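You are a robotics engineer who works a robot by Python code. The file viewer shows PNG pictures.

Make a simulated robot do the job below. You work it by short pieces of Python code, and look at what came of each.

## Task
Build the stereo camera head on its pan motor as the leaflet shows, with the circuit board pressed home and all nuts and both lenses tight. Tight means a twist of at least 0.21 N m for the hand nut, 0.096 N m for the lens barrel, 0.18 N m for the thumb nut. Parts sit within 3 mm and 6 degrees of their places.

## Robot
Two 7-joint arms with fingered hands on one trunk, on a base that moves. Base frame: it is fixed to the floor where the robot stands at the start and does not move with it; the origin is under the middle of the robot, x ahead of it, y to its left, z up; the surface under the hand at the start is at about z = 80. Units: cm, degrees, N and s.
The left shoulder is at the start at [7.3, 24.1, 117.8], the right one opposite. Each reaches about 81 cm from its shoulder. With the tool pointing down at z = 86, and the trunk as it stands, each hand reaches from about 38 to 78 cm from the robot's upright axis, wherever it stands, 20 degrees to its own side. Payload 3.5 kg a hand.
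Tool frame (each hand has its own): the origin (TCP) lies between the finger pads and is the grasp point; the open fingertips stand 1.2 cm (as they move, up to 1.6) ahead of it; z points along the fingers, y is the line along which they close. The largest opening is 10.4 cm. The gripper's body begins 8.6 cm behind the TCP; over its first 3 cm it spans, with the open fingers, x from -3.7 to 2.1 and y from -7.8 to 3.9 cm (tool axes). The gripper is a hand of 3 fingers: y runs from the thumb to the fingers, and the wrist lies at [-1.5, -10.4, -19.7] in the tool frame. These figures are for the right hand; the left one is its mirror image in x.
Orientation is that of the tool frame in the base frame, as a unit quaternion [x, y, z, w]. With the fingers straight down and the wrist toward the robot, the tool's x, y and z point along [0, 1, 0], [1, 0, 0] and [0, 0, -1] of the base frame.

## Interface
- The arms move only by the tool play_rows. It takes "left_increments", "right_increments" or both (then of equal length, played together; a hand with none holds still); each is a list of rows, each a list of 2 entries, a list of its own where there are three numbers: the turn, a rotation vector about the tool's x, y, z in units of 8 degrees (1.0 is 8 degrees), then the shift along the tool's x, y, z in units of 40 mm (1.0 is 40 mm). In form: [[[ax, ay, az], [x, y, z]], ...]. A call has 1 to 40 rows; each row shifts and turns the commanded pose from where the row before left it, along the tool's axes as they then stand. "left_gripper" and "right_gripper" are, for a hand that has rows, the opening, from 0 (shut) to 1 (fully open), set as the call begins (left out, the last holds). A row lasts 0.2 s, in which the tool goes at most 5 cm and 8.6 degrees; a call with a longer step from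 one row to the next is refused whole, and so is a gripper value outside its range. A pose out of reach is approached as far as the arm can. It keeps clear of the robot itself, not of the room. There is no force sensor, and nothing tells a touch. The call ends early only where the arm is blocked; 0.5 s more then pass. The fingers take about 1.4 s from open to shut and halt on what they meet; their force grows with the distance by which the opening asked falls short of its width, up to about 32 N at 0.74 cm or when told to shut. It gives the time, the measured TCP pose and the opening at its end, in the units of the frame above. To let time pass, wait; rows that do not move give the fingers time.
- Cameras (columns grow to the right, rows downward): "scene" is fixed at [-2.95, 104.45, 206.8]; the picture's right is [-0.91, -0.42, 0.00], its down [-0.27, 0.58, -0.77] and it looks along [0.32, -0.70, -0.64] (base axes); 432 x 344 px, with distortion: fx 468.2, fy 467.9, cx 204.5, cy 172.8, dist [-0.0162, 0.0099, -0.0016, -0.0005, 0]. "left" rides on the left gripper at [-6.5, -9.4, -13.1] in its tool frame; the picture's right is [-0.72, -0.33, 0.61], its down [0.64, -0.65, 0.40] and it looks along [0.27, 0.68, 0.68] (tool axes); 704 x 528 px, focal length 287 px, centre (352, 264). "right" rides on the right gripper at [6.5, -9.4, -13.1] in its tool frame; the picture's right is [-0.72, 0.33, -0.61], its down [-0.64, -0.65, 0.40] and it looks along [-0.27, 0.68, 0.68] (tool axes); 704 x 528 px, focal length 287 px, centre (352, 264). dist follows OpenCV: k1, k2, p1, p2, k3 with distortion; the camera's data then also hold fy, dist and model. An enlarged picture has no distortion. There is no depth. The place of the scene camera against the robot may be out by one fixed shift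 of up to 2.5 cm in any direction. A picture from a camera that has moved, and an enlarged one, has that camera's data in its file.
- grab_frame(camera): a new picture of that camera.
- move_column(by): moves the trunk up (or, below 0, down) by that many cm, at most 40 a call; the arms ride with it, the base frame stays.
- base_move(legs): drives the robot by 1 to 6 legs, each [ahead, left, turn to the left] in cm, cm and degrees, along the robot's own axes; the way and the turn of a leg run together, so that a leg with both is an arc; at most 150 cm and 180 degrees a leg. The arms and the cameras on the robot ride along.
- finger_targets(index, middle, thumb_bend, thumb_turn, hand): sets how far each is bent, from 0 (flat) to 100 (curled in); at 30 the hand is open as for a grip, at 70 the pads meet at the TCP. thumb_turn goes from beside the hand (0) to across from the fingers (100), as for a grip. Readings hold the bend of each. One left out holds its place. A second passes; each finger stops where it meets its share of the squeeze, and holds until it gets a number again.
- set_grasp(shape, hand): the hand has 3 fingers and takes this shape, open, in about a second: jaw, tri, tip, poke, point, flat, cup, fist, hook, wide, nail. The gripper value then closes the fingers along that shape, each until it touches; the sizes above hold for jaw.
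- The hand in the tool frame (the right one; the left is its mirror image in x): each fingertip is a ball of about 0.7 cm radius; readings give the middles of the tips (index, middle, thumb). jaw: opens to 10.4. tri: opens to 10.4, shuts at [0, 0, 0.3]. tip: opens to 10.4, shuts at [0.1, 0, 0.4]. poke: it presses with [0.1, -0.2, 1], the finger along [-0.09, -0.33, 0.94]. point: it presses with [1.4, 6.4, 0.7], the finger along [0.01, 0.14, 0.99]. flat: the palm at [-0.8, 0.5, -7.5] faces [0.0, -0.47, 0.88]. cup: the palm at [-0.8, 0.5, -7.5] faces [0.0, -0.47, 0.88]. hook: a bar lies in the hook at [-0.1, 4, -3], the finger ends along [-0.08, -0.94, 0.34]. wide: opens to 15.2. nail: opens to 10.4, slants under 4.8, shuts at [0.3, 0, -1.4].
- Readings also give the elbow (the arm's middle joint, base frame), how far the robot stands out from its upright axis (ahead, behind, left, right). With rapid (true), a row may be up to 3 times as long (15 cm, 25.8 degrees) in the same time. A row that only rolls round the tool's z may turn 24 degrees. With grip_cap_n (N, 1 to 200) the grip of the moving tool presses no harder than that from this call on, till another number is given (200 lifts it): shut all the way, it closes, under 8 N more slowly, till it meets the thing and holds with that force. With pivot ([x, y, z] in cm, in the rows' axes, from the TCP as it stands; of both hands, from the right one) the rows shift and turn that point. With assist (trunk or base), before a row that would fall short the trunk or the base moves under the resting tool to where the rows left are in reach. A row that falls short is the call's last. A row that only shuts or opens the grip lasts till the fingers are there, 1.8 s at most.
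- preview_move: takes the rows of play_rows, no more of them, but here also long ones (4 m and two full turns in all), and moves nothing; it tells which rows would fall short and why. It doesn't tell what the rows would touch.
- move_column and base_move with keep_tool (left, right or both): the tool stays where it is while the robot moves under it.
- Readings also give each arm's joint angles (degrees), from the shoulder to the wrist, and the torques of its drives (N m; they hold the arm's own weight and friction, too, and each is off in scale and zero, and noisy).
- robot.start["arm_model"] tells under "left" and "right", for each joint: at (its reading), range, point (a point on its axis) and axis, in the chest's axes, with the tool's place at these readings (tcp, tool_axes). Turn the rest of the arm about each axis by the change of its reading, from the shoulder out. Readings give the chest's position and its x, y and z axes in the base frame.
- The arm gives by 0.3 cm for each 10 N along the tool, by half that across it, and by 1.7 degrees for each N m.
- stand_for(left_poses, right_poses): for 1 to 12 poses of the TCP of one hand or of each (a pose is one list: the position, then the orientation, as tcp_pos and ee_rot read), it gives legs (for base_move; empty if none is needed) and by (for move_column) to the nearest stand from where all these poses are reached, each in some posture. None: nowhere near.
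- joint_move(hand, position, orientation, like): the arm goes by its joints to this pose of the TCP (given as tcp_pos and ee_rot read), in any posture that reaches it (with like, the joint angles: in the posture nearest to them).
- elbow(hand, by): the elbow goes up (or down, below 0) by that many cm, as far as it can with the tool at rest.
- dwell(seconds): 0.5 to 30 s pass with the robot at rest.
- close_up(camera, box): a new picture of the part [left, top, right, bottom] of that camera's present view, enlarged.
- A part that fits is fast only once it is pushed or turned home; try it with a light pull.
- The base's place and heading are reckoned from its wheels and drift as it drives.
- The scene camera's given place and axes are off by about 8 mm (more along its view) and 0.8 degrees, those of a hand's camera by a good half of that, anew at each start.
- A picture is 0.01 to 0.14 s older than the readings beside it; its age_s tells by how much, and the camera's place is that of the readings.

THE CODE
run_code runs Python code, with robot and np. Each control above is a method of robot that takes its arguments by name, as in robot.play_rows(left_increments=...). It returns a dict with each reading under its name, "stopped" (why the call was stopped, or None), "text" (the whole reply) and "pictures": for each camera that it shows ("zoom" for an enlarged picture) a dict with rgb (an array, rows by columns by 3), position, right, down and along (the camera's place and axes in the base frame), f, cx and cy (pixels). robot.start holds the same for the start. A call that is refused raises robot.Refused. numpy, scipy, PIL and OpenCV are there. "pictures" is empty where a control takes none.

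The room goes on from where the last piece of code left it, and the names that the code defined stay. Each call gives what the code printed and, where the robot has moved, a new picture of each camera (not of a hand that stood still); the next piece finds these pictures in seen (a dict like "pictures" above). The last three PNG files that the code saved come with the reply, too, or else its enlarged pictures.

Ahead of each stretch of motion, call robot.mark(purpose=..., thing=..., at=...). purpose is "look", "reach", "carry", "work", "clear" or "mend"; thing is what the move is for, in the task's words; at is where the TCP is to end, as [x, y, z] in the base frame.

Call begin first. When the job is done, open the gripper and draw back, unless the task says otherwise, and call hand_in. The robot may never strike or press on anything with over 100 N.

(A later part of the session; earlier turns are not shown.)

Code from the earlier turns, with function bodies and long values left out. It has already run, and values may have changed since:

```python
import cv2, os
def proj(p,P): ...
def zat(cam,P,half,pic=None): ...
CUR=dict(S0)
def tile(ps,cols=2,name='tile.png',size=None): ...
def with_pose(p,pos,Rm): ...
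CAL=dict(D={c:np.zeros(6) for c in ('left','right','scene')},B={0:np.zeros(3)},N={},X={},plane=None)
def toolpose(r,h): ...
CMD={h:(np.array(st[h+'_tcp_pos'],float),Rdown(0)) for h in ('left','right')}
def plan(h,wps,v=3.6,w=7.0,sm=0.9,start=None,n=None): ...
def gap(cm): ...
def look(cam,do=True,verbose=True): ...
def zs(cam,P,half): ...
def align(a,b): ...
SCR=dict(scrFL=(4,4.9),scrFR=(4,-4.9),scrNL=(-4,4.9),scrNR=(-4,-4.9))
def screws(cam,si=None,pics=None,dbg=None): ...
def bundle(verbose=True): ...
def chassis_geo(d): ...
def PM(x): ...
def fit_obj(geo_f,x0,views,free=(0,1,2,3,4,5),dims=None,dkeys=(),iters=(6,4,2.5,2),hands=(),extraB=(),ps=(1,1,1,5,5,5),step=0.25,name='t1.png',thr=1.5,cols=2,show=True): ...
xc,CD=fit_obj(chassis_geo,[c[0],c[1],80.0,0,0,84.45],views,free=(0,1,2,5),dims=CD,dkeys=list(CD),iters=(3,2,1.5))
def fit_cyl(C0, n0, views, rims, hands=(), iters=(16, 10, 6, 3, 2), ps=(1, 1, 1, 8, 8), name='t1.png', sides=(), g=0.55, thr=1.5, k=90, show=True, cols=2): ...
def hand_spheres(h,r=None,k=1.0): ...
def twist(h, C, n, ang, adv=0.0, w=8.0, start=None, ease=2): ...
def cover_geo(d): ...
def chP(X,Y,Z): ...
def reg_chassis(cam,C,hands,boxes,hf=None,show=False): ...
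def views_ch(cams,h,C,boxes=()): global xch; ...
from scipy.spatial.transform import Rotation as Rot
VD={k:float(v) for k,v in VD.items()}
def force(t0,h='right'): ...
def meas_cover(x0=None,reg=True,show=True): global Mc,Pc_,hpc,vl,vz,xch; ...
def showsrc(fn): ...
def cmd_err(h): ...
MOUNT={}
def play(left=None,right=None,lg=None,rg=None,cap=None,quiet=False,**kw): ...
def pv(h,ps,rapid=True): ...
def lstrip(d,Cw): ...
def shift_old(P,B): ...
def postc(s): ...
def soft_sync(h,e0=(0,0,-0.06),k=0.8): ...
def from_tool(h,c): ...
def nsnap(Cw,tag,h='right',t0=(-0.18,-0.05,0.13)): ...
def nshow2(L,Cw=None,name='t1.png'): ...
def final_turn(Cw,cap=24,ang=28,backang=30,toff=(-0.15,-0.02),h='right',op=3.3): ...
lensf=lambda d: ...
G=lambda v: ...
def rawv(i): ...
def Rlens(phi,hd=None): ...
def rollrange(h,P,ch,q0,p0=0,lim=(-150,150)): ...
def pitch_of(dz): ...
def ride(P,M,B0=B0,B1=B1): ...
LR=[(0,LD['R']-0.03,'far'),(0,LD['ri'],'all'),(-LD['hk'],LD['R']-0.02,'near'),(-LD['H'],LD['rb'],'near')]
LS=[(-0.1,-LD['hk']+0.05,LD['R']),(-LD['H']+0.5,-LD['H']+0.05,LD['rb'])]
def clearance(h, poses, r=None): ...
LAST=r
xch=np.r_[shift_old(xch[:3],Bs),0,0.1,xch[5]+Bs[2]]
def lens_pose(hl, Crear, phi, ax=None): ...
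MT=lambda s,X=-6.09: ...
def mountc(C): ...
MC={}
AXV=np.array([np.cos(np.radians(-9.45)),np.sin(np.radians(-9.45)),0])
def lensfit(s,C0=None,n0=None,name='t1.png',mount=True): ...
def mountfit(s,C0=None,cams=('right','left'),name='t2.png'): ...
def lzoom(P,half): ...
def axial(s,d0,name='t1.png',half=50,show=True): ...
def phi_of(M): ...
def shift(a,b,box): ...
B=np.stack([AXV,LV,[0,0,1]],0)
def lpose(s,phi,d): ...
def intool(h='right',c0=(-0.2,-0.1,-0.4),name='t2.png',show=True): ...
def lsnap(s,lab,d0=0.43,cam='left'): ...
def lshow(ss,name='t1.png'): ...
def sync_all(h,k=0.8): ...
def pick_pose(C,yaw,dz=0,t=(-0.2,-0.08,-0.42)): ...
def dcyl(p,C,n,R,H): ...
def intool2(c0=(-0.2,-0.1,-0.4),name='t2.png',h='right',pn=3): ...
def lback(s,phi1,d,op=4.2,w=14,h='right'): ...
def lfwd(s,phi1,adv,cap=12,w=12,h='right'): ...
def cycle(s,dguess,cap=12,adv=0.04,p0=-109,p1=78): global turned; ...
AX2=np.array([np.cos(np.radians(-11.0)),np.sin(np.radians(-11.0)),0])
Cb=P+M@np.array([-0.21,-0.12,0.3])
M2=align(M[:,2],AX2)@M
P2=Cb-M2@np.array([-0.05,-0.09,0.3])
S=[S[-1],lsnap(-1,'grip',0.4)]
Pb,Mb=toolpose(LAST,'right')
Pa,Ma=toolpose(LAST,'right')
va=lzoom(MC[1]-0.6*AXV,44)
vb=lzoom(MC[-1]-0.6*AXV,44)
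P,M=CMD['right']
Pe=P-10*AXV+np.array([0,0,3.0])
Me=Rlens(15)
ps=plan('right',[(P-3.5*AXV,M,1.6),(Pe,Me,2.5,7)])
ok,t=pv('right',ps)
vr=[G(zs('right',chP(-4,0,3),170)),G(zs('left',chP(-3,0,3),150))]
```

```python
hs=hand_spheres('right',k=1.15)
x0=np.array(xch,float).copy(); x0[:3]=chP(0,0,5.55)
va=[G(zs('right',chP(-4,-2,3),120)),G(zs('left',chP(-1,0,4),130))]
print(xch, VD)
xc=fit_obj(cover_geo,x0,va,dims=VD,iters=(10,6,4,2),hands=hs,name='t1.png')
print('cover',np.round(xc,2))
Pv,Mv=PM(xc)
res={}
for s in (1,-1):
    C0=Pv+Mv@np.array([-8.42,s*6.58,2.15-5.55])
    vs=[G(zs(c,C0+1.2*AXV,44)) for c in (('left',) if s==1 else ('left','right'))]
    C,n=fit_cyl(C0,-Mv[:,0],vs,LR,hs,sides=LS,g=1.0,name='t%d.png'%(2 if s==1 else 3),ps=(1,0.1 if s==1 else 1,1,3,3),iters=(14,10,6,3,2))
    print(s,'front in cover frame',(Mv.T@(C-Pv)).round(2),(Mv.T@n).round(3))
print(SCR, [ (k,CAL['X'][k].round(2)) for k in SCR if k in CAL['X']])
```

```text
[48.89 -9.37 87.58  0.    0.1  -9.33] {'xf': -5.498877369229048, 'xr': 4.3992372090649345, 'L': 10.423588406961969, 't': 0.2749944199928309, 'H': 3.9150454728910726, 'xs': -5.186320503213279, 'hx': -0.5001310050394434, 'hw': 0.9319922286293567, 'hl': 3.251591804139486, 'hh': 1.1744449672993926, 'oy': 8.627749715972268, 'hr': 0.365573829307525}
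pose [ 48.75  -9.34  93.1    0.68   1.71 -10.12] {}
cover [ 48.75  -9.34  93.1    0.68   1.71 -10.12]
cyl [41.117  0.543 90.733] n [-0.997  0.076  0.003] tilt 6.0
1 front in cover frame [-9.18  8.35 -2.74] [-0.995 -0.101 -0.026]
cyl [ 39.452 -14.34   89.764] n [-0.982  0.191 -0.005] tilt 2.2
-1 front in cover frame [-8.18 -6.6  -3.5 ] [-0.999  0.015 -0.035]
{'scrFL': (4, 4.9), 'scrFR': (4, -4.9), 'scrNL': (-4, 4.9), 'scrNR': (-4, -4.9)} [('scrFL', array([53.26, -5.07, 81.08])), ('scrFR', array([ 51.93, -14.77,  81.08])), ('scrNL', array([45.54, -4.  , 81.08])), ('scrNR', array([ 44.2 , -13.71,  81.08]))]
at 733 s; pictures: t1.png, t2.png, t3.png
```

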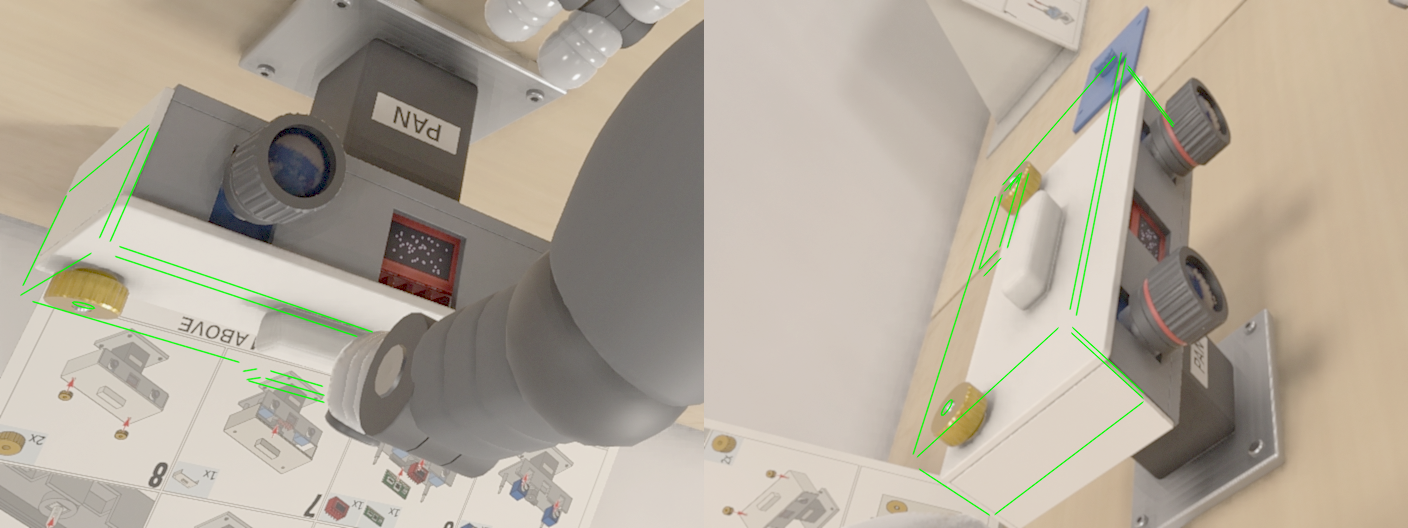

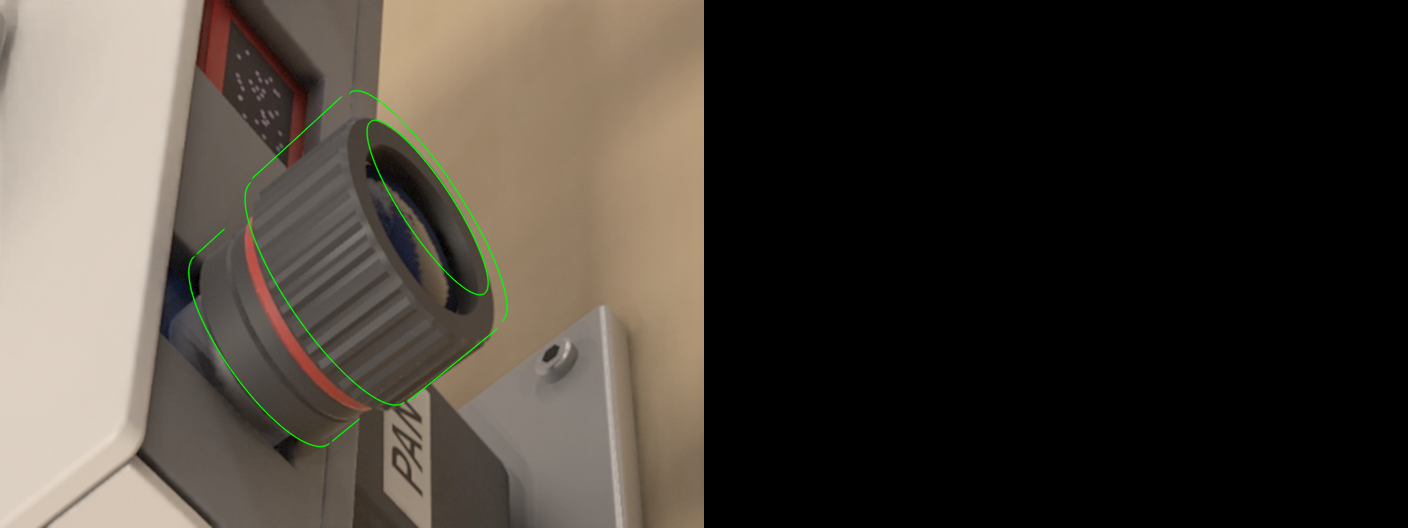

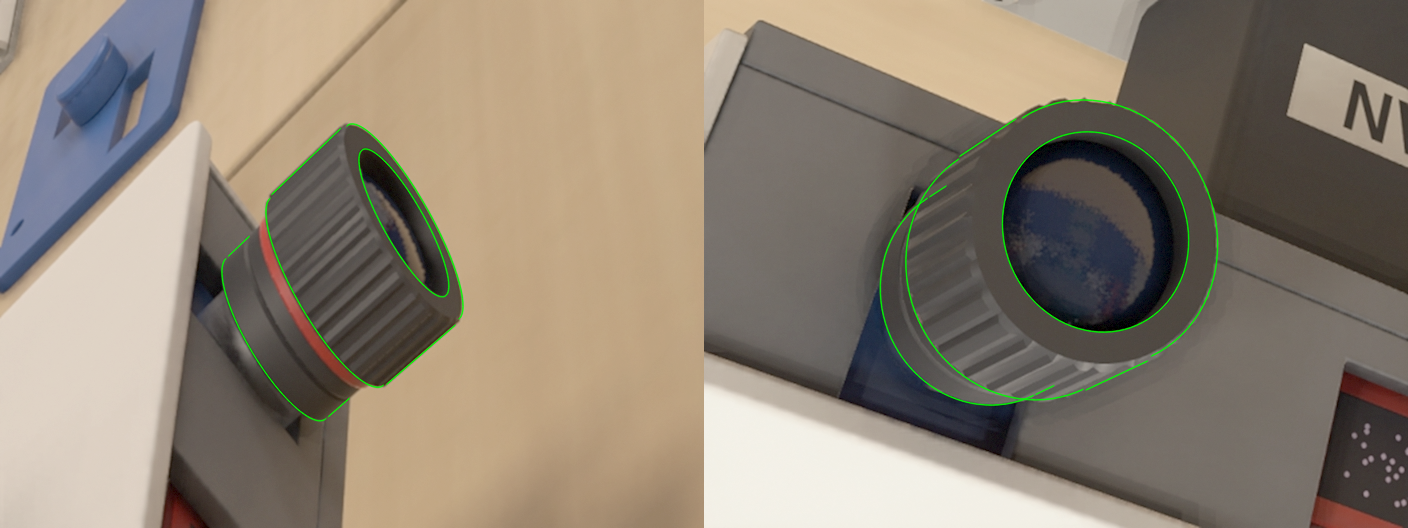

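```python
x0=np.array(xch,float).copy(); x0[:3]=chP(0,0,4.35); x0[5]=-10
xc=fit_obj(cover_geo,x0,va,dims=VD,iters=(10,6,4,2),hands=hs,name='t1.png')
print('cover',np.round(xc,2))
Pv,Mv=PM(xc)
for s in (1,-1):
    C0=Pv+Mv@np.array([-8.42,s*6.58,2.15-4.35])
    vs=[G(zs(c,C0+1.2*AXV,44)) for c in (('left',) if s==1 else ('left','right'))]
    C,n=fit_cyl(C0,-Mv[:,0],vs,LR,hs,sides=LS,g=1.0,name='t%d.png'%(2 if s==1 else 3),ps=(1,0.05 if s==1 else 1,1,1,1),iters=(14,10,6,3,2))
    print(s,'front in cover frame',(Mv.T@(C-Pv)).round(2),(Mv.T@n).round(3))
X=CAL['X']; d=(X['scrFL']+X['scrNL']-X['scrFR']-X['scrNR']); print('motor yaw',np.degrees(np.arctan2(d[1],d[0]))-90,'centre',sum(X[k] for k in SCR)/4)
```

```text
pose [ 48.68  -9.29  91.82  -0.02  -0.17 -10.19] {}
cover [ 48.68  -9.29  91.82  -0.02  -0.17 -10.19]
cyl [41.926 -3.238 88.769] n [-0.992  0.097 -0.084] tilt 6.6
1 front in cover frame [-7.73  4.76 -3.03] [-0.993 -0.08  -0.081]
cyl [ 39.358 -14.275  89.627] n [-0.989  0.147  0.018] tilt 2.1
-1 front in cover frame [-8.3  -6.55 -2.17] [-0.999 -0.03   0.021]
motor yaw -7.842163243481835 centre [48.733 -9.39  81.081]
at 733 s; pictures: t1.png, t2.png, t3.png
```

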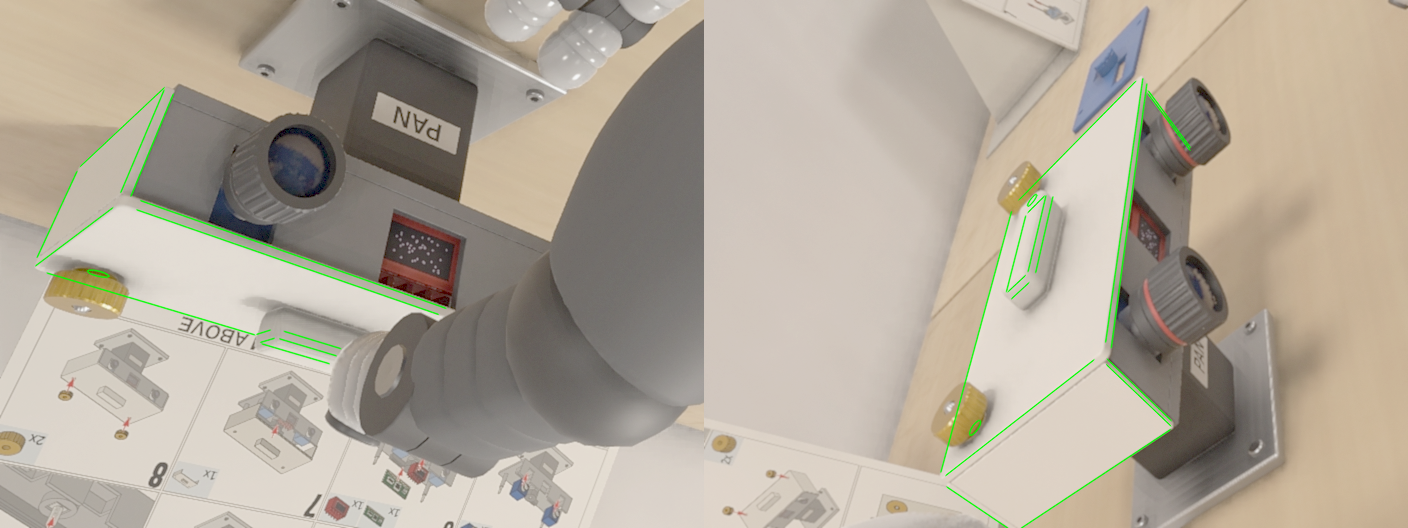

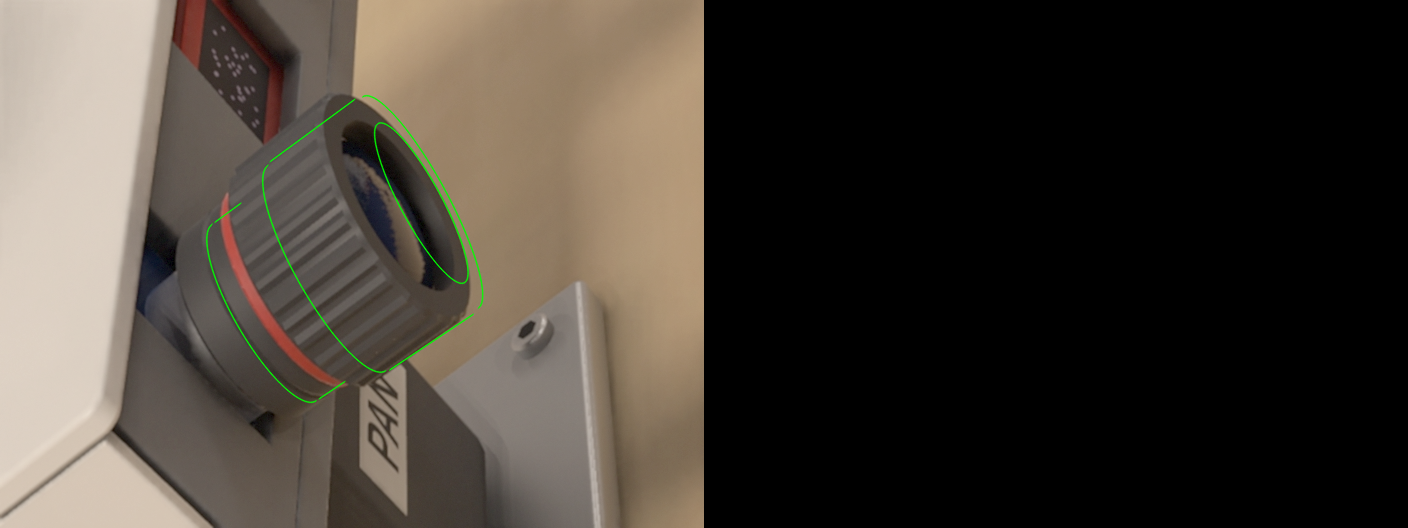

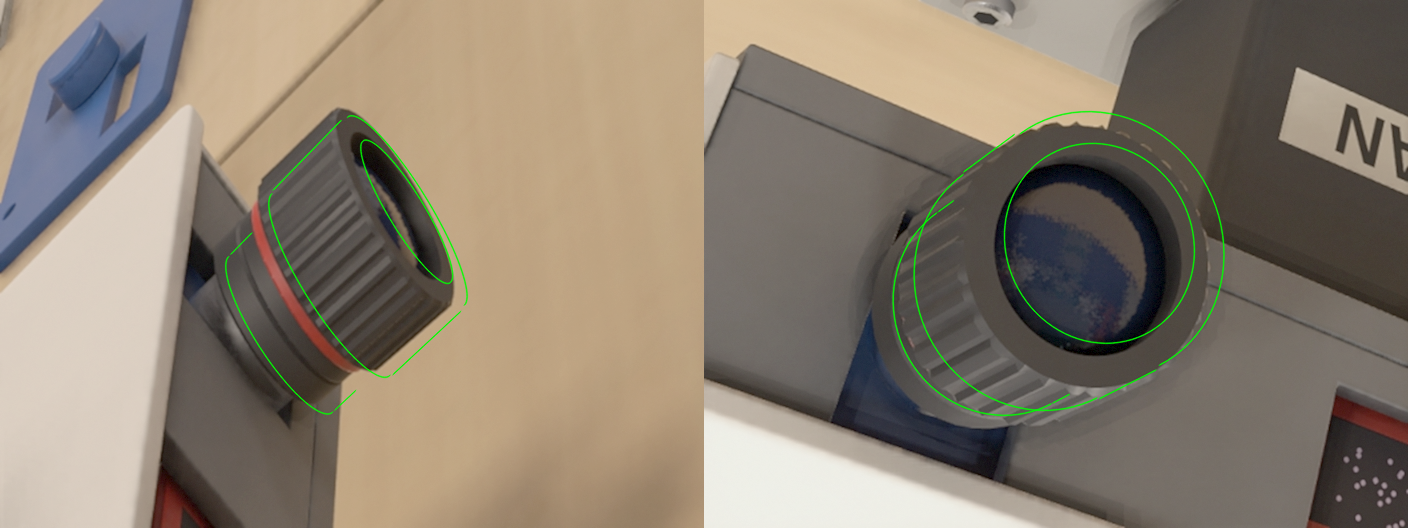

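```python
for s in (1,-1):
    C0=Pv+Mv@np.array([-8.19,s*6.58,-2.06])
    vs=[G(zs(c,C0+1.2*AXV,44)) for c in (('left',) if s==1 else ('left','right'))]
    C,n=fit_cyl(C0,-Mv[:,0],vs,LR,hs,sides=LS,g=1.0,name='t%d.png'%(2 if s==1 else 3),ps=(0.3,0.01 if s==1 else 0.3,0.3,1,1),iters=(8,6,3,2))
    print(s,'front in cover frame',(Mv.T@(C-Pv)).round(2),(Mv.T@n).round(3))
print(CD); showsrc(chassis_geo); showsrc(hand_spheres)
```

```text
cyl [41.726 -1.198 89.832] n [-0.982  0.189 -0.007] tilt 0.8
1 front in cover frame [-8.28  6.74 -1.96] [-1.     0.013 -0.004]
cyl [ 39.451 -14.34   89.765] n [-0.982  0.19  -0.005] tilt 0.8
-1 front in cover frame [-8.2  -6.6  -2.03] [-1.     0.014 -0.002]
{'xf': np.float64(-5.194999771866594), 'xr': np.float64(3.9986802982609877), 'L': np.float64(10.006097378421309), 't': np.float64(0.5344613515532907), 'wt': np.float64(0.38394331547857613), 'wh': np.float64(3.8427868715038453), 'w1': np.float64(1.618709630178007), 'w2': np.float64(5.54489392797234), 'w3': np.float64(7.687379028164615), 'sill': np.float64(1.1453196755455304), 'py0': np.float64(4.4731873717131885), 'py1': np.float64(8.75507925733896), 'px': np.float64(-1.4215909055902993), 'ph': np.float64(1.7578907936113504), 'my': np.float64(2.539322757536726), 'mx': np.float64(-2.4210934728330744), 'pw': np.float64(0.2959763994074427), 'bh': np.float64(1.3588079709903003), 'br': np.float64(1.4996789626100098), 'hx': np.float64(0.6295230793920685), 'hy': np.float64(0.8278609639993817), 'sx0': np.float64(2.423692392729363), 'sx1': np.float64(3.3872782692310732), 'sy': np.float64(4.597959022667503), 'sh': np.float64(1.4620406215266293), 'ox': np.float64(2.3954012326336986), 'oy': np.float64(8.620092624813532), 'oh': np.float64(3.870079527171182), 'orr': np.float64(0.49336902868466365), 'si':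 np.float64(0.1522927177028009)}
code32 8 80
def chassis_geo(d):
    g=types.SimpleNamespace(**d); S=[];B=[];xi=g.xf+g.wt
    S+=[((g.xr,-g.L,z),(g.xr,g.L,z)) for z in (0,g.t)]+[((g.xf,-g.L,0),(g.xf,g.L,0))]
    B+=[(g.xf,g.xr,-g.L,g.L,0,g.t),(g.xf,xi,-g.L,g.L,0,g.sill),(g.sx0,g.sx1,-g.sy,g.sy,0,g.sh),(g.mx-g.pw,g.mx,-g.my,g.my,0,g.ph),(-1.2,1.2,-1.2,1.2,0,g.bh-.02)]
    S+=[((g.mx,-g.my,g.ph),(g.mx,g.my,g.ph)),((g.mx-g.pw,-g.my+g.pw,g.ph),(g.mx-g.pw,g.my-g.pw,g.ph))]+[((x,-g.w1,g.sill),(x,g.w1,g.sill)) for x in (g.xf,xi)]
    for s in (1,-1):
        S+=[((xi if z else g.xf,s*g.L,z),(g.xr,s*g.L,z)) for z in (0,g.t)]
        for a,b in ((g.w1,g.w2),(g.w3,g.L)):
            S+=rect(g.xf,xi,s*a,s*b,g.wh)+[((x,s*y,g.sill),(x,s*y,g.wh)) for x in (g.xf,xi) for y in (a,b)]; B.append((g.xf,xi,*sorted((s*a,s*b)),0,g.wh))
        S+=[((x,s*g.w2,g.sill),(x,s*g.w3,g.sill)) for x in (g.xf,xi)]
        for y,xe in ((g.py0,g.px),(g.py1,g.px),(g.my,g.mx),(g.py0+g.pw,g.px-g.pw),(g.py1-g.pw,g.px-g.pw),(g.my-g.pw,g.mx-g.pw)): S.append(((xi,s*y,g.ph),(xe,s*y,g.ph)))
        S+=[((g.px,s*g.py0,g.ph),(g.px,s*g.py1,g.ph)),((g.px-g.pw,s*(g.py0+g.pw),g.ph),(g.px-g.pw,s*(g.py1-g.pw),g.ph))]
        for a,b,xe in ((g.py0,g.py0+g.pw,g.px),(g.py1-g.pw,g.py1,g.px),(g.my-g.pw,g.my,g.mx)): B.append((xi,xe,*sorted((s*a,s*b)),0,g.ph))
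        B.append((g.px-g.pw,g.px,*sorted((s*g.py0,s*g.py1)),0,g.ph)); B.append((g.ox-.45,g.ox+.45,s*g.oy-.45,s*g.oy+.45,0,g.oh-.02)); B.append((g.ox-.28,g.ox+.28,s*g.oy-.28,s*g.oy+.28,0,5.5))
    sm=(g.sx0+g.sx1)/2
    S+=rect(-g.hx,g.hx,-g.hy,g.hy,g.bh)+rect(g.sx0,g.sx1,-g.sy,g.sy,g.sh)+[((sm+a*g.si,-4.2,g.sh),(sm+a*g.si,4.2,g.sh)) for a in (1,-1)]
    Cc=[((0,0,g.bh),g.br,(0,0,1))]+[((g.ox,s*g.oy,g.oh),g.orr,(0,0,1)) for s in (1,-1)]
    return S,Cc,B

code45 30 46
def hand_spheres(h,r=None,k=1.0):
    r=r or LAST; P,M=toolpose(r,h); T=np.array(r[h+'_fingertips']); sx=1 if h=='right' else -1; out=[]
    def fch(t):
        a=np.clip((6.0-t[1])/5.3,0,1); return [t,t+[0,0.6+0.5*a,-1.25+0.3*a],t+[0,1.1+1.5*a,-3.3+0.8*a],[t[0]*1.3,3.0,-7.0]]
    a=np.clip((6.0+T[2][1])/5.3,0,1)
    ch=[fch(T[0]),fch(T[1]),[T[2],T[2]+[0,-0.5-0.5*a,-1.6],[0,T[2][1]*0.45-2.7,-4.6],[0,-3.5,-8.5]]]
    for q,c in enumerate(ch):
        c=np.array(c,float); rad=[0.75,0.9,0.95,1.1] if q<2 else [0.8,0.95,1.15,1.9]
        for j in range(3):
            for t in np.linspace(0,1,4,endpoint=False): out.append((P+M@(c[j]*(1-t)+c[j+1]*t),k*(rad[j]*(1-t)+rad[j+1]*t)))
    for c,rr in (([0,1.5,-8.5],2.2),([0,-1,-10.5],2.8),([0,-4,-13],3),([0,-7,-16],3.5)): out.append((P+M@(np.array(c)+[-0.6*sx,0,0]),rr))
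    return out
at 733 s; pictures: t2.png, t3.png
```

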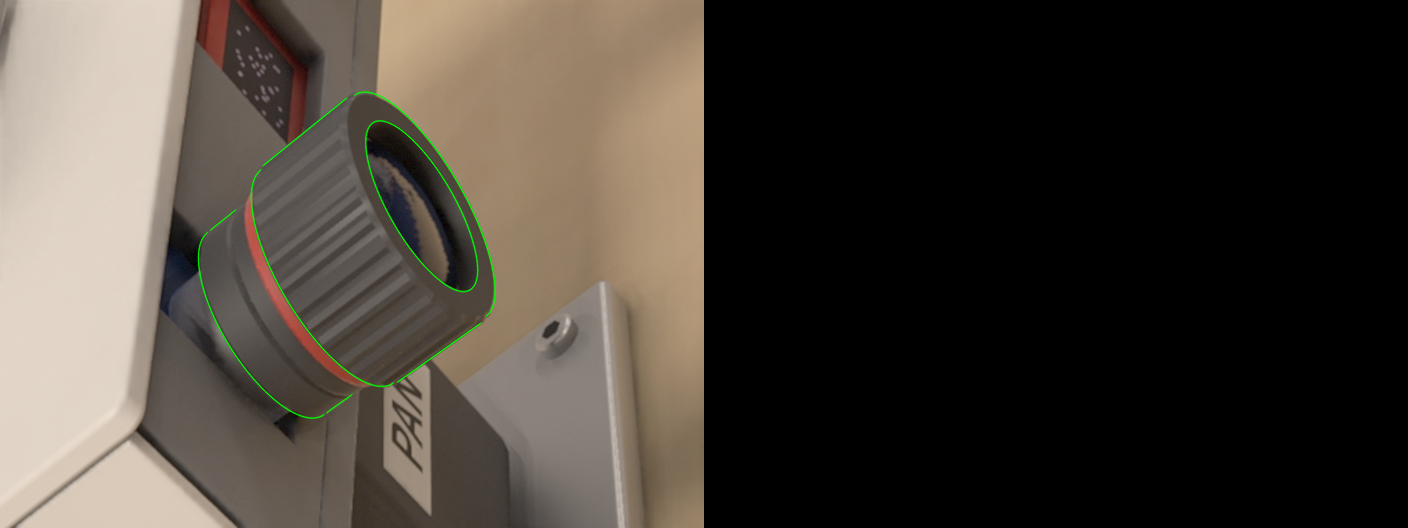

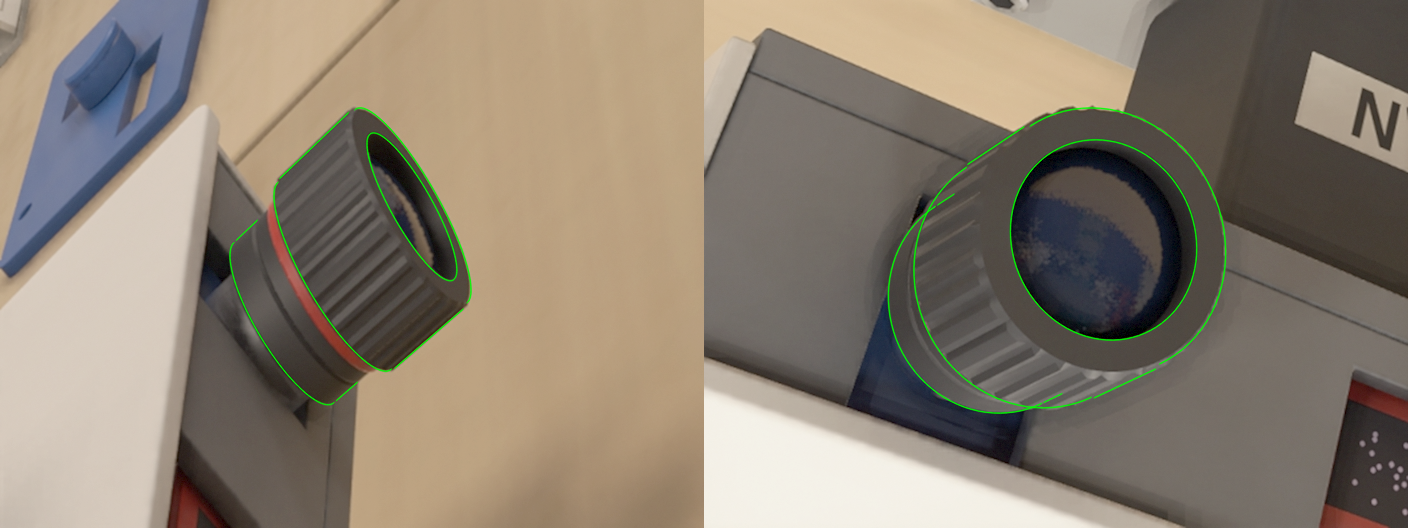

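```python
Ch=np.array([48.72,-9.35,87.58]); Mh=Rot.from_euler('z',-10.2,degrees=True).as_matrix(); AXH=Mh[:,0]
sync_all('right',0.8); P,M=CMD['right']
Mn=align(Rlens(0)[:,2],AXH)@Rlens(0); Pn=Ch+Mh@np.array([-6.85,-10.5,2.1])
ps=plan('right',[(Pn-4.5*AXH,Mn,2.0,6),(Pn,Mn,1.2)]); ok,t=pv('right',ps); print(len(ps),ok,t[:200]); assert ok
vref=lzoom(Ch+Mh@np.array([-5.5,-8,3.5]),44); vref2=lzoom(Ch+Mh@np.array([-5.5,9,3.5]),44)
robot.mark(purpose='mend',thing='stereo camera head',at=[float(a_) for a_ in Pn+0.7*AXH])
play(right=ps,rg=0.0,cap=15); print(LAST['right_fingertips'])
v1=lzoom(Ch+Mh@np.array([-5.5,-8,3.5]),44)
p=robot.grab_frame(camera='right')['pictures']['right']; CUR['right']=p
Pm,Mm=toolpose(LAST,'right'); p0,R0=MOUNT['right']; base=with_pose(p,Pm+Mm@p0,Mm@R0)
v2=G(zat('right',Pm+0.5*Mm[:,2],70,base))
tile([v1,v2],2,'t1.png')
```

```text
10 True every row is in reach
right fingertips at the last pose, as now bent (base frame): [[40.5, -19.2, 85.6], [40.8, -17.5, 85.6], [40.5, -18.5, 94.1]]
right t 735.3 P [ 40.32 -18.5   89.75] err [ 0.2  -0.03  0.07] ang [ 0.03 -0.29  0.04] gap 0.08 q [33, 50, -66, 107, -9, -61, -94] stop None
[[0.68, 0.59, 0.44], [-1.11, 0.37, 0.43], [-0.03, -1.32, 0.31]]
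at 735 s; pictures: scene, right, t1.png
```

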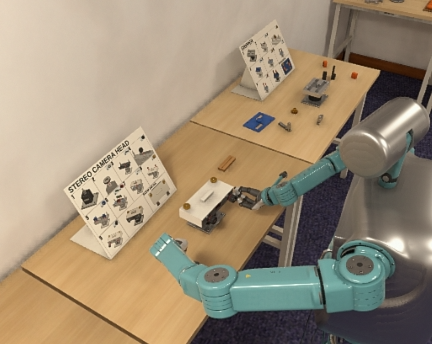

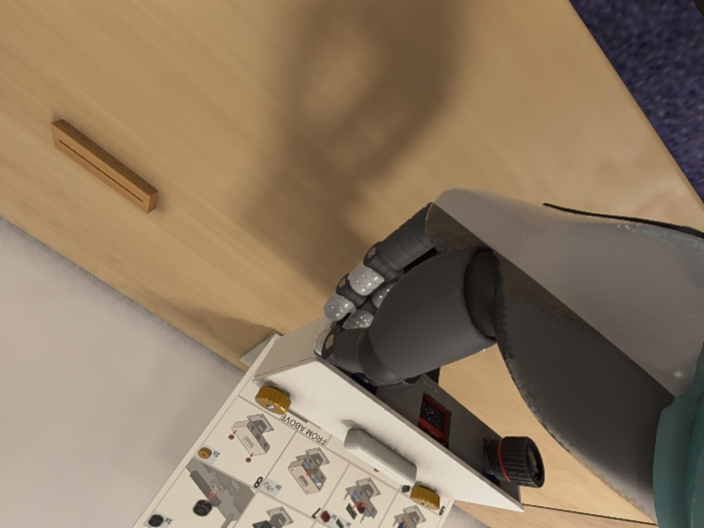

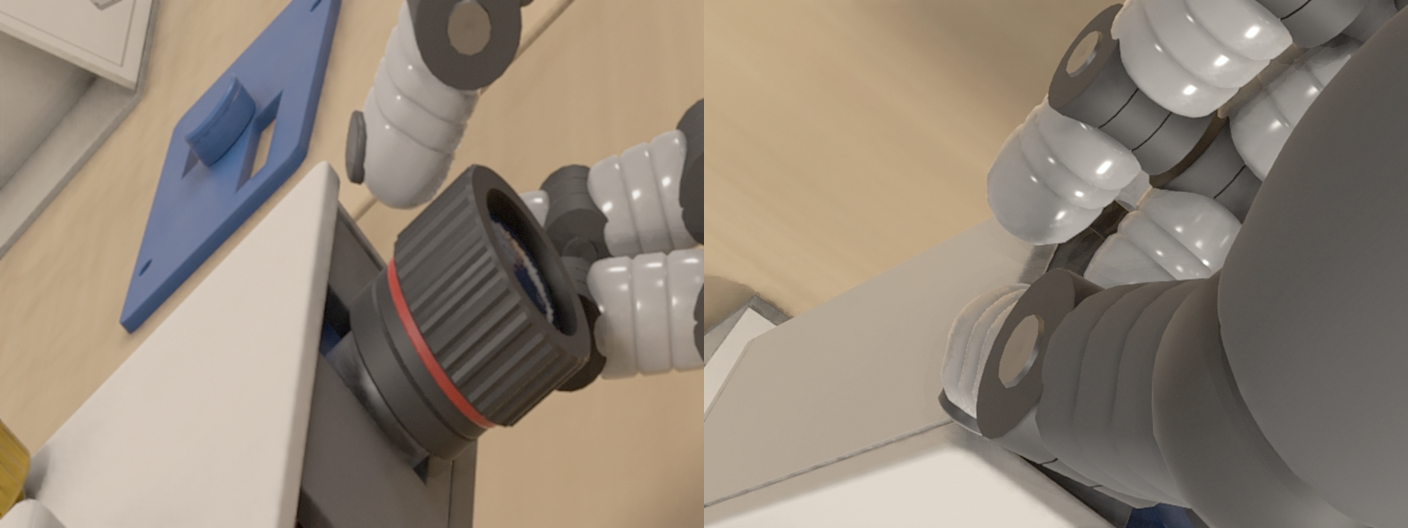

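```python
K1=Ch+Mh@np.array([-5.5,-10.4,4.24]); K2=Ch+Mh@np.array([-5.5,10.4,4.24])
def pan(show='t1.png'):
    a=lzoom(Ch+Mh@np.array([-5.5,-8,3.5]),44); b=lzoom(Ch+Mh@np.array([-5.5,9,3.5]),44); out=[]
    bg=np.array(shift(vref,a,(130,100,290,250))[:2])
    for r_,v_,K,off in ((vref,a,K1,(-50,-10,10,60)),(vref2,b,K2,(-40,-40,40,40))):
        u,w=proj(r_,K).round().astype(int); Rr=Rot.from_euler('z',1,degrees=True).as_matrix(); j=proj(r_,Ch+Rr@(K-Ch))-proj(r_,K)
        A=cv2.cvtColor(r_['rgb'],cv2.COLOR_RGB2GRAY).astype(np.float32); Bq=cv2.cvtColor(v_['rgb'],cv2.COLOR_RGB2GRAY).astype(np.float32); m=45
        T=A[w+off[1]:w+off[3],u+off[0]:u+off[2]]; rr=cv2.matchTemplate(Bq[w+off[1]-m:w+off[3]+m,u+off[0]-m:u+off[2]+m],T,cv2.TM_CCOEFF_NORMED); y_,x_=np.unravel_index(rr.argmax(),rr.shape)
        d=np.array([x_-m,y_-m])-bg; out.append((round(float(d@j/(j@j)),2),d.round(1),j.round(1),round(float(rr.max()),2)))
    print('pan',out,'bg',bg); tile([a,b],2,show)
t0=np.array(LAST['right_joint torques']); e0=cmd_err('right'); P,M=CMD['right']; dn=np.array([0,0,-0.6])
play(right=[(P+dn*0.6,M),(P+dn+0.1*AXH,M),(P+dn+0.25*AXH,M),(P+dn+0.4*AXH,M),(P+dn+0.55*AXH,M)])
print(force(t0),(cmd_err('right')-e0)@Mh,LAST['right_fingertips']); pan()
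```

```text
right t 736.5 P [ 40.74 -18.56  89.11] err [0.08 0.01 0.03] ang [-0.02 -0.23  0.1 ] gap 0.01 q [33, 50, -66, 105, -9, -60, -93] stop None
[ 4.6  0.3 -2.5] [-0.126  0.015 -0.04 ] [[0.42, 0.3, 0.4], [-1.09, 0.09, 0.31], [-0.28, -0.4, 0.28]]
pan [(0.06, array([-0.3,  0.6]), array([-7.7,  5.6]), 1.0), (0.08, array([ 1.7, -0.4]), array([ 11.4, -13.7]), 1.0)] bg [ 0.3 -0.6]
at 737 s; pictures: scene, right, t1.png
```

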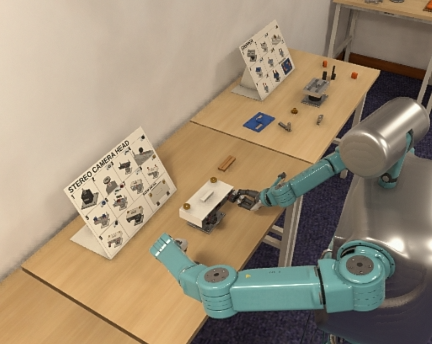

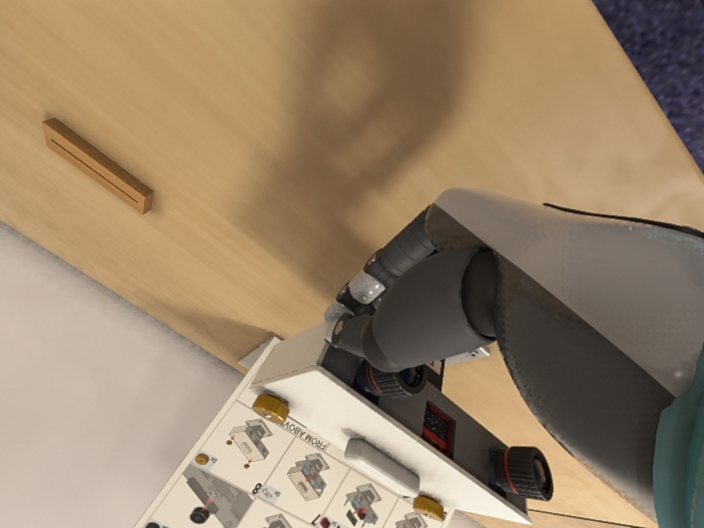

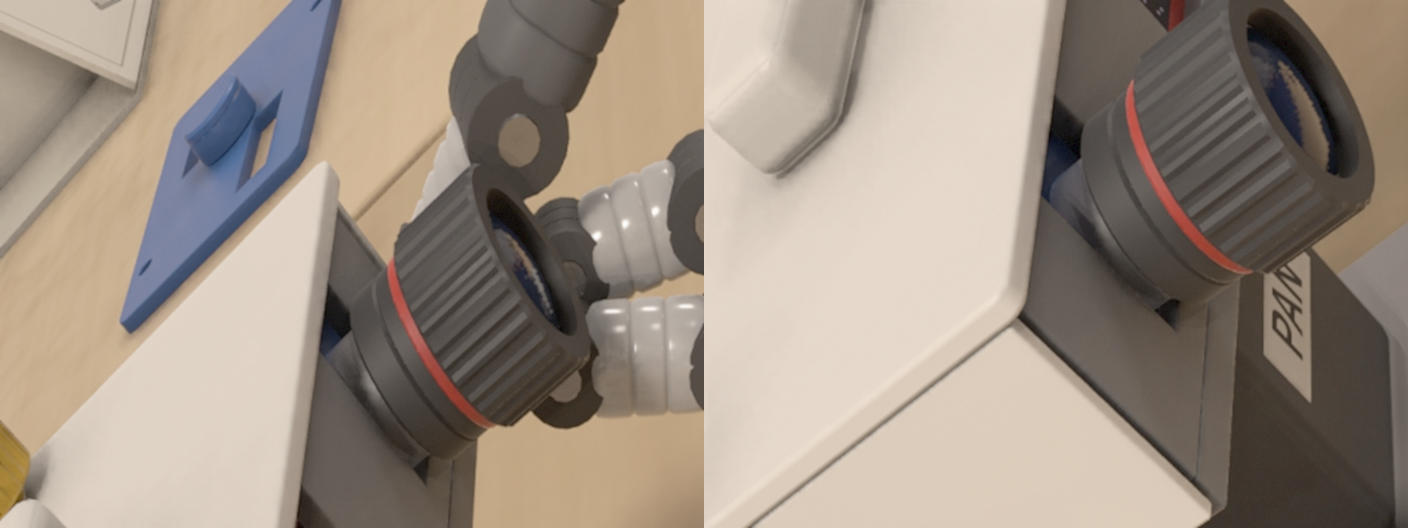

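```python
P,M=CMD['right']
play(right=[(P+0.12*AXH,M),(P+0.25*AXH,M)])
print(force(t0),(cmd_err('right')-e0)@Mh,LAST['right_fingertips']); pan()
```

```text
right t 737.1 P [ 40.67 -18.56  89.11] err [-0.24  0.05  0.03] ang [ 0.04 -0.18  0.28] gap 0.01 q [33, 50, -66, 105, -9, -59, -94] stop None
[ 8.6 -1.1 -2.9] [-0.445  0.003 -0.04 ] [[0.42, 0.3, 0.4], [-1.09, 0.09, 0.31], [-0.28, -0.4, 0.28]]
pan [(0.45, array([-2.8,  3.4]), array([-7.7,  5.6]), 0.99), (0.22, array([ 4.2, -1.6]), array([ 11.4, -13.7]), 1.0)] bg [-0.2  2.6]
at 737 s; pictures: scene, t1.png
```

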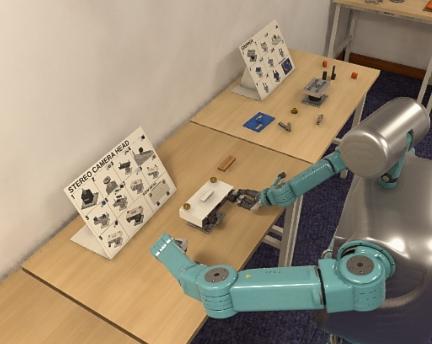

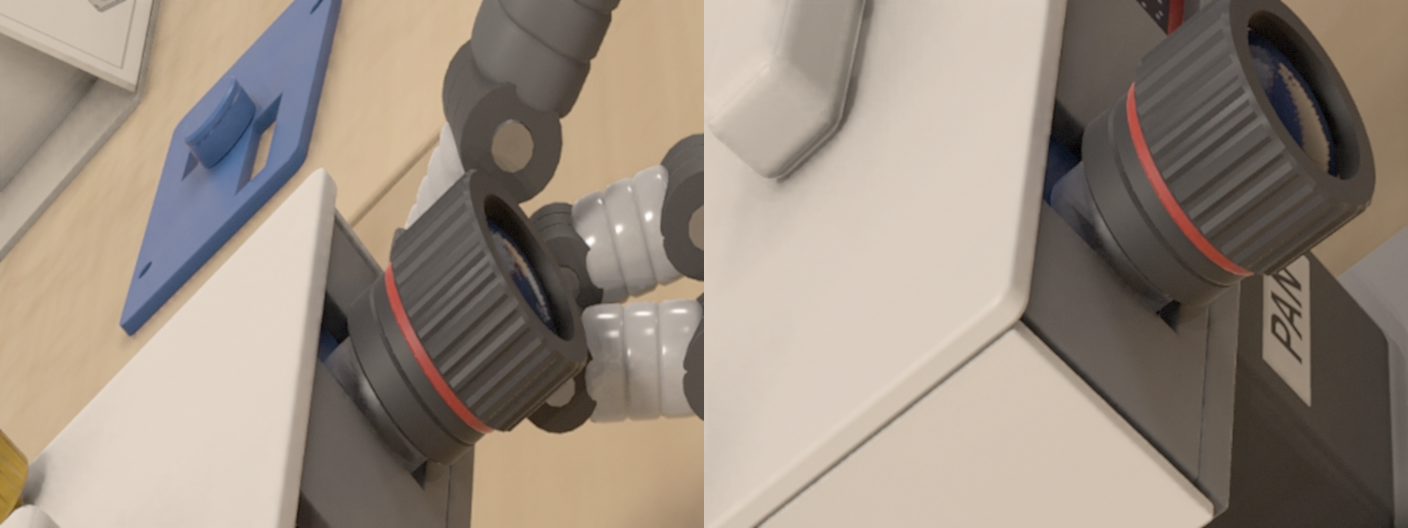

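```python
P,M=CMD['right']
play(right=[(P+0.08*AXH,M),(P+0.16*AXH,M)])
print(force(t0),(cmd_err('right')-e0)@Mh,LAST['right_fingertips']); pan()
```

```text
right t 737.6 P [ 40.71 -18.59  89.1 ] err [-0.35  0.05  0.02] ang [ 0.09 -0.24  0.22] gap 0.01 q [33, 50, -66, 105, -9, -59, -94] stop None
[12.8 -0.  -4.7] [-0.56 -0.02 -0.05] [[0.42, 0.3, 0.4], [-1.09, 0.09, 0.31], [-0.28, -0.4, 0.28]]
pan [(0.66, array([-4.2,  4.8]), array([-7.7,  5.6]), 0.99), (0.35, array([ 4.8, -4.2]), array([ 11.4, -13.7]), 1.0)] bg [0.2 2.2]
at 738 s; pictures: scene, t1.png
```

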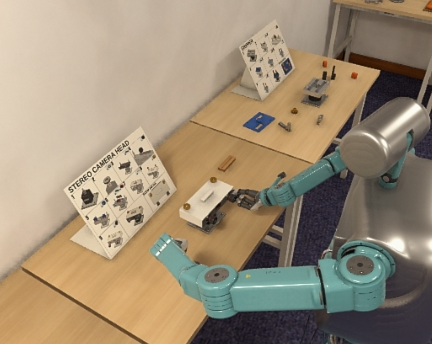

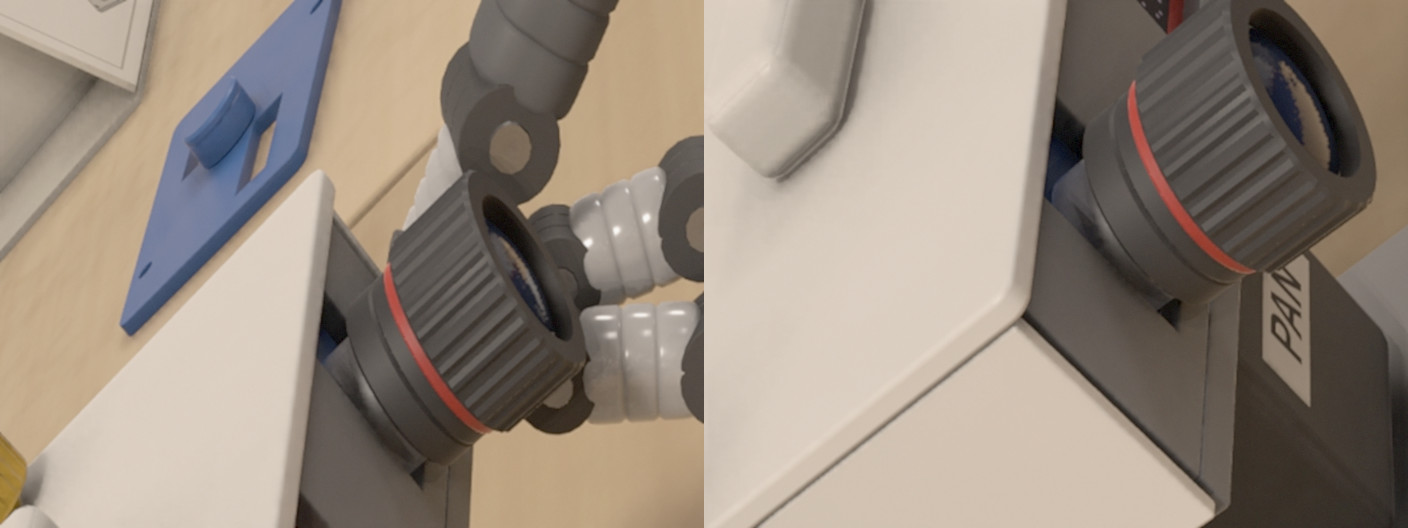

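```python
LAST=robot.dwell(seconds=2.0)
print(force(t0),(cmd_err('right')-e0)@Mh,LAST['right_fingertips']); pan()
```

```text
[11.7 -0.1 -3.9] [-0.55  -0.018 -0.05 ] [[0.42, 0.3, 0.4], [-1.09, 0.09, 0.31], [-0.28, -0.4, 0.28]]
pan [(0.71, array([-4.3,  5.6]), array([-7.7,  5.6]), 0.99), (0.35, array([ 5.7, -3.4]), array([ 11.4, -13.7]), 1.0)] bg [0.3 2.4]
at 740 s; pictures: scene, right, t1.png
```

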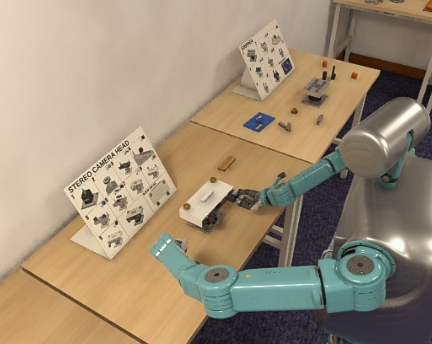

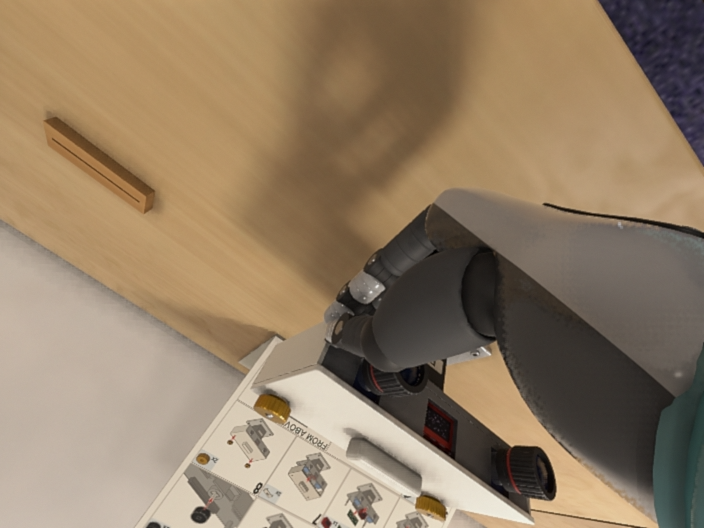

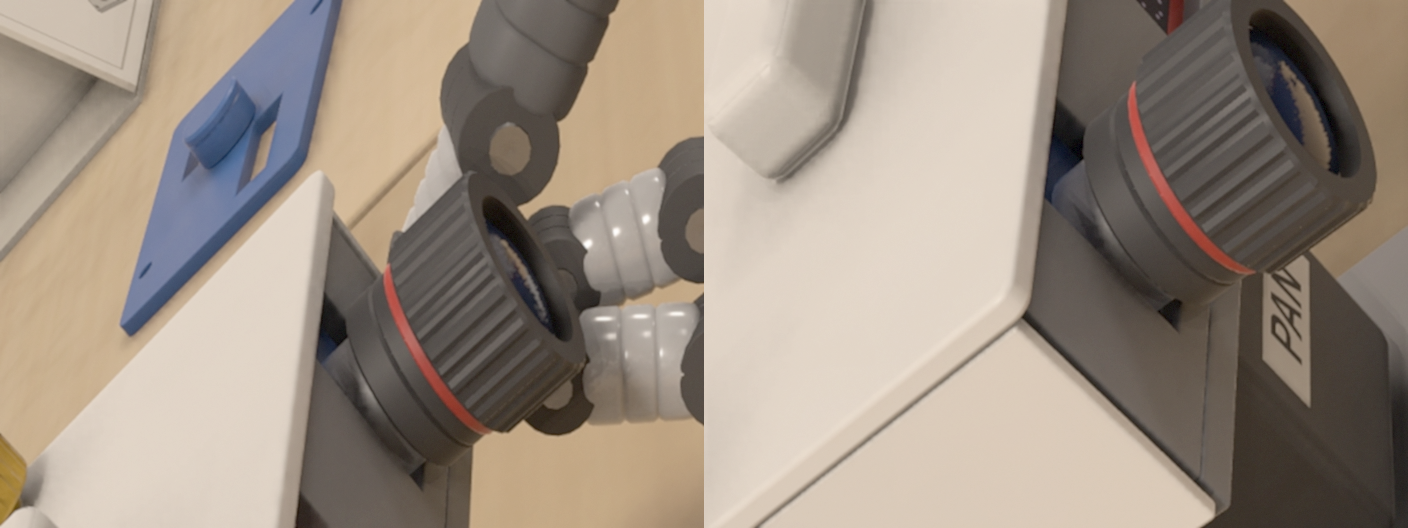

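```python
P,M=CMD['right']
play(right=[(P+0.12*AXH,M),(P+0.24*AXH,M)])
print(force(t0),(cmd_err('right')-e0)@Mh,LAST['right_fingertips']); pan()
```

```text
right t 740.3 P [ 40.88 -18.66  89.23] err [-0.42  0.02  0.15] ang [ 0.04 -0.18  0.05] gap 0.01 q [34, 50, -66, 105, -9, -59, -94] stop None
[16.7  0.9 -4.1] [-0.621 -0.058  0.08 ] [[0.42, 0.3, 0.4], [-1.09, 0.09, 0.31], [-0.28, -0.4, 0.28]]
pan [(1.18, array([-7.6,  8.6]), array([-7.7,  5.6]), 0.98), (0.66, array([ 9.4, -7.4]), array([ 11.4, -13.7]), 1.0)] bg [-0.4  4.4]
at 740 s; pictures: scene, right, t1.png
```

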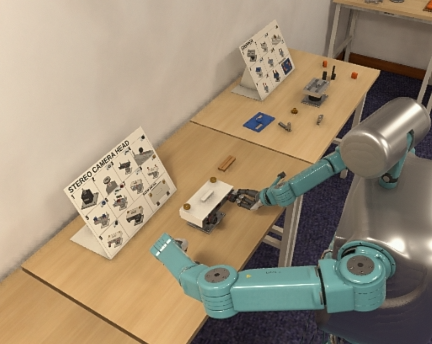

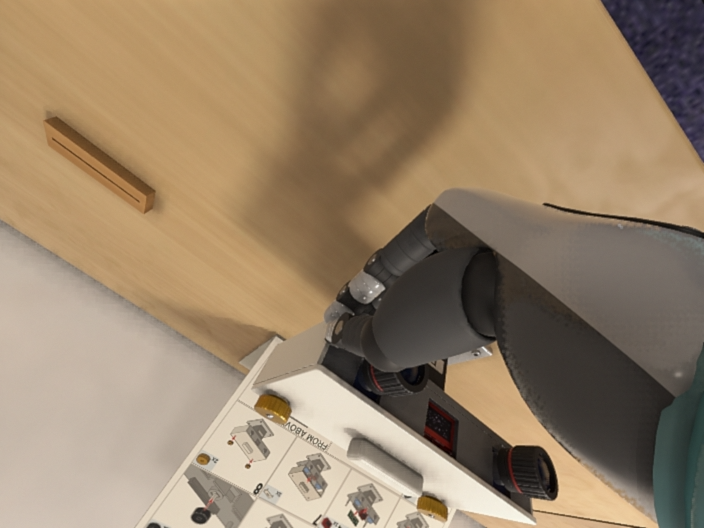

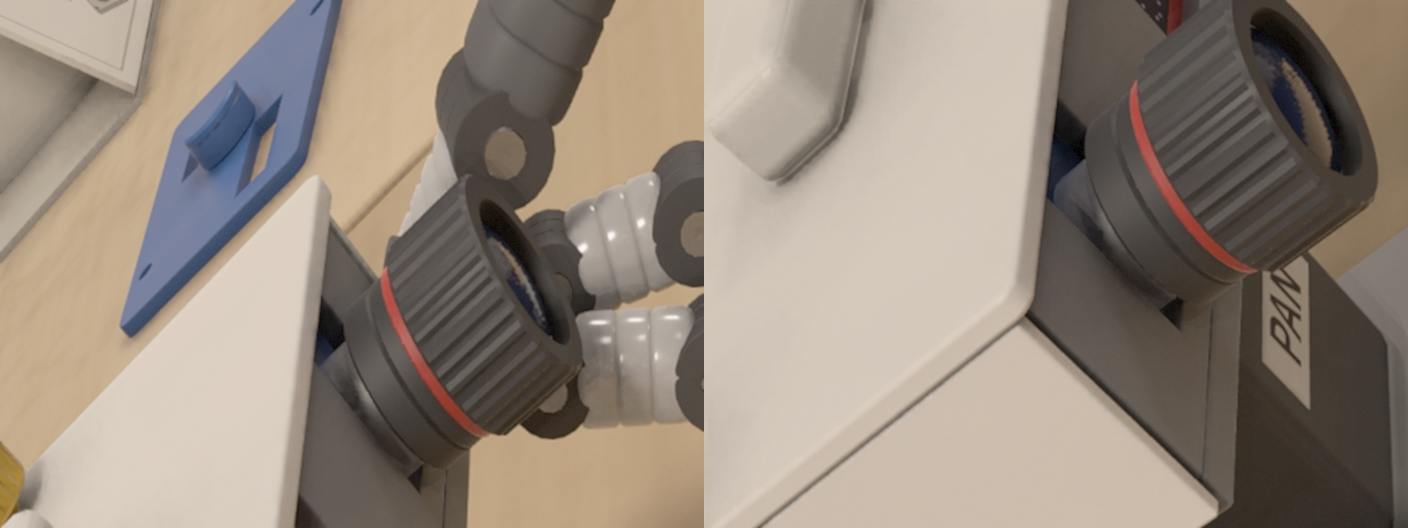

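```python
P,M=CMD['right']
play(right=[(P+0.12*AXH,M),(P+0.24*AXH,M)])
print(force(t0),(cmd_err('right')-e0)@Mh,LAST['right_fingertips']); pan()
```

```text
right t 740.9 P [ 40.96 -18.75  89.17] err [-0.58 -0.02  0.09] ang [ 0.03 -0.29  0.16] gap 0.01 q [34, 49, -66, 104, -9, -59, -94] stop None
[19.4  0.1 -6. ] [-0.766 -0.133  0.02 ] [[0.42, 0.3, 0.4], [-1.09, 0.09, 0.31], [-0.04, -0.31, 0.11]]
pan [(1.97, array([-12.6,  14.4]), array([-7.7,  5.6]), 0.97), (1.14, array([ 15.4, -13.6]), array([ 11.4, -13.7]), 1.0)] bg [-0.4  5.6]
at 741 s; pictures: scene, right, t1.png
```

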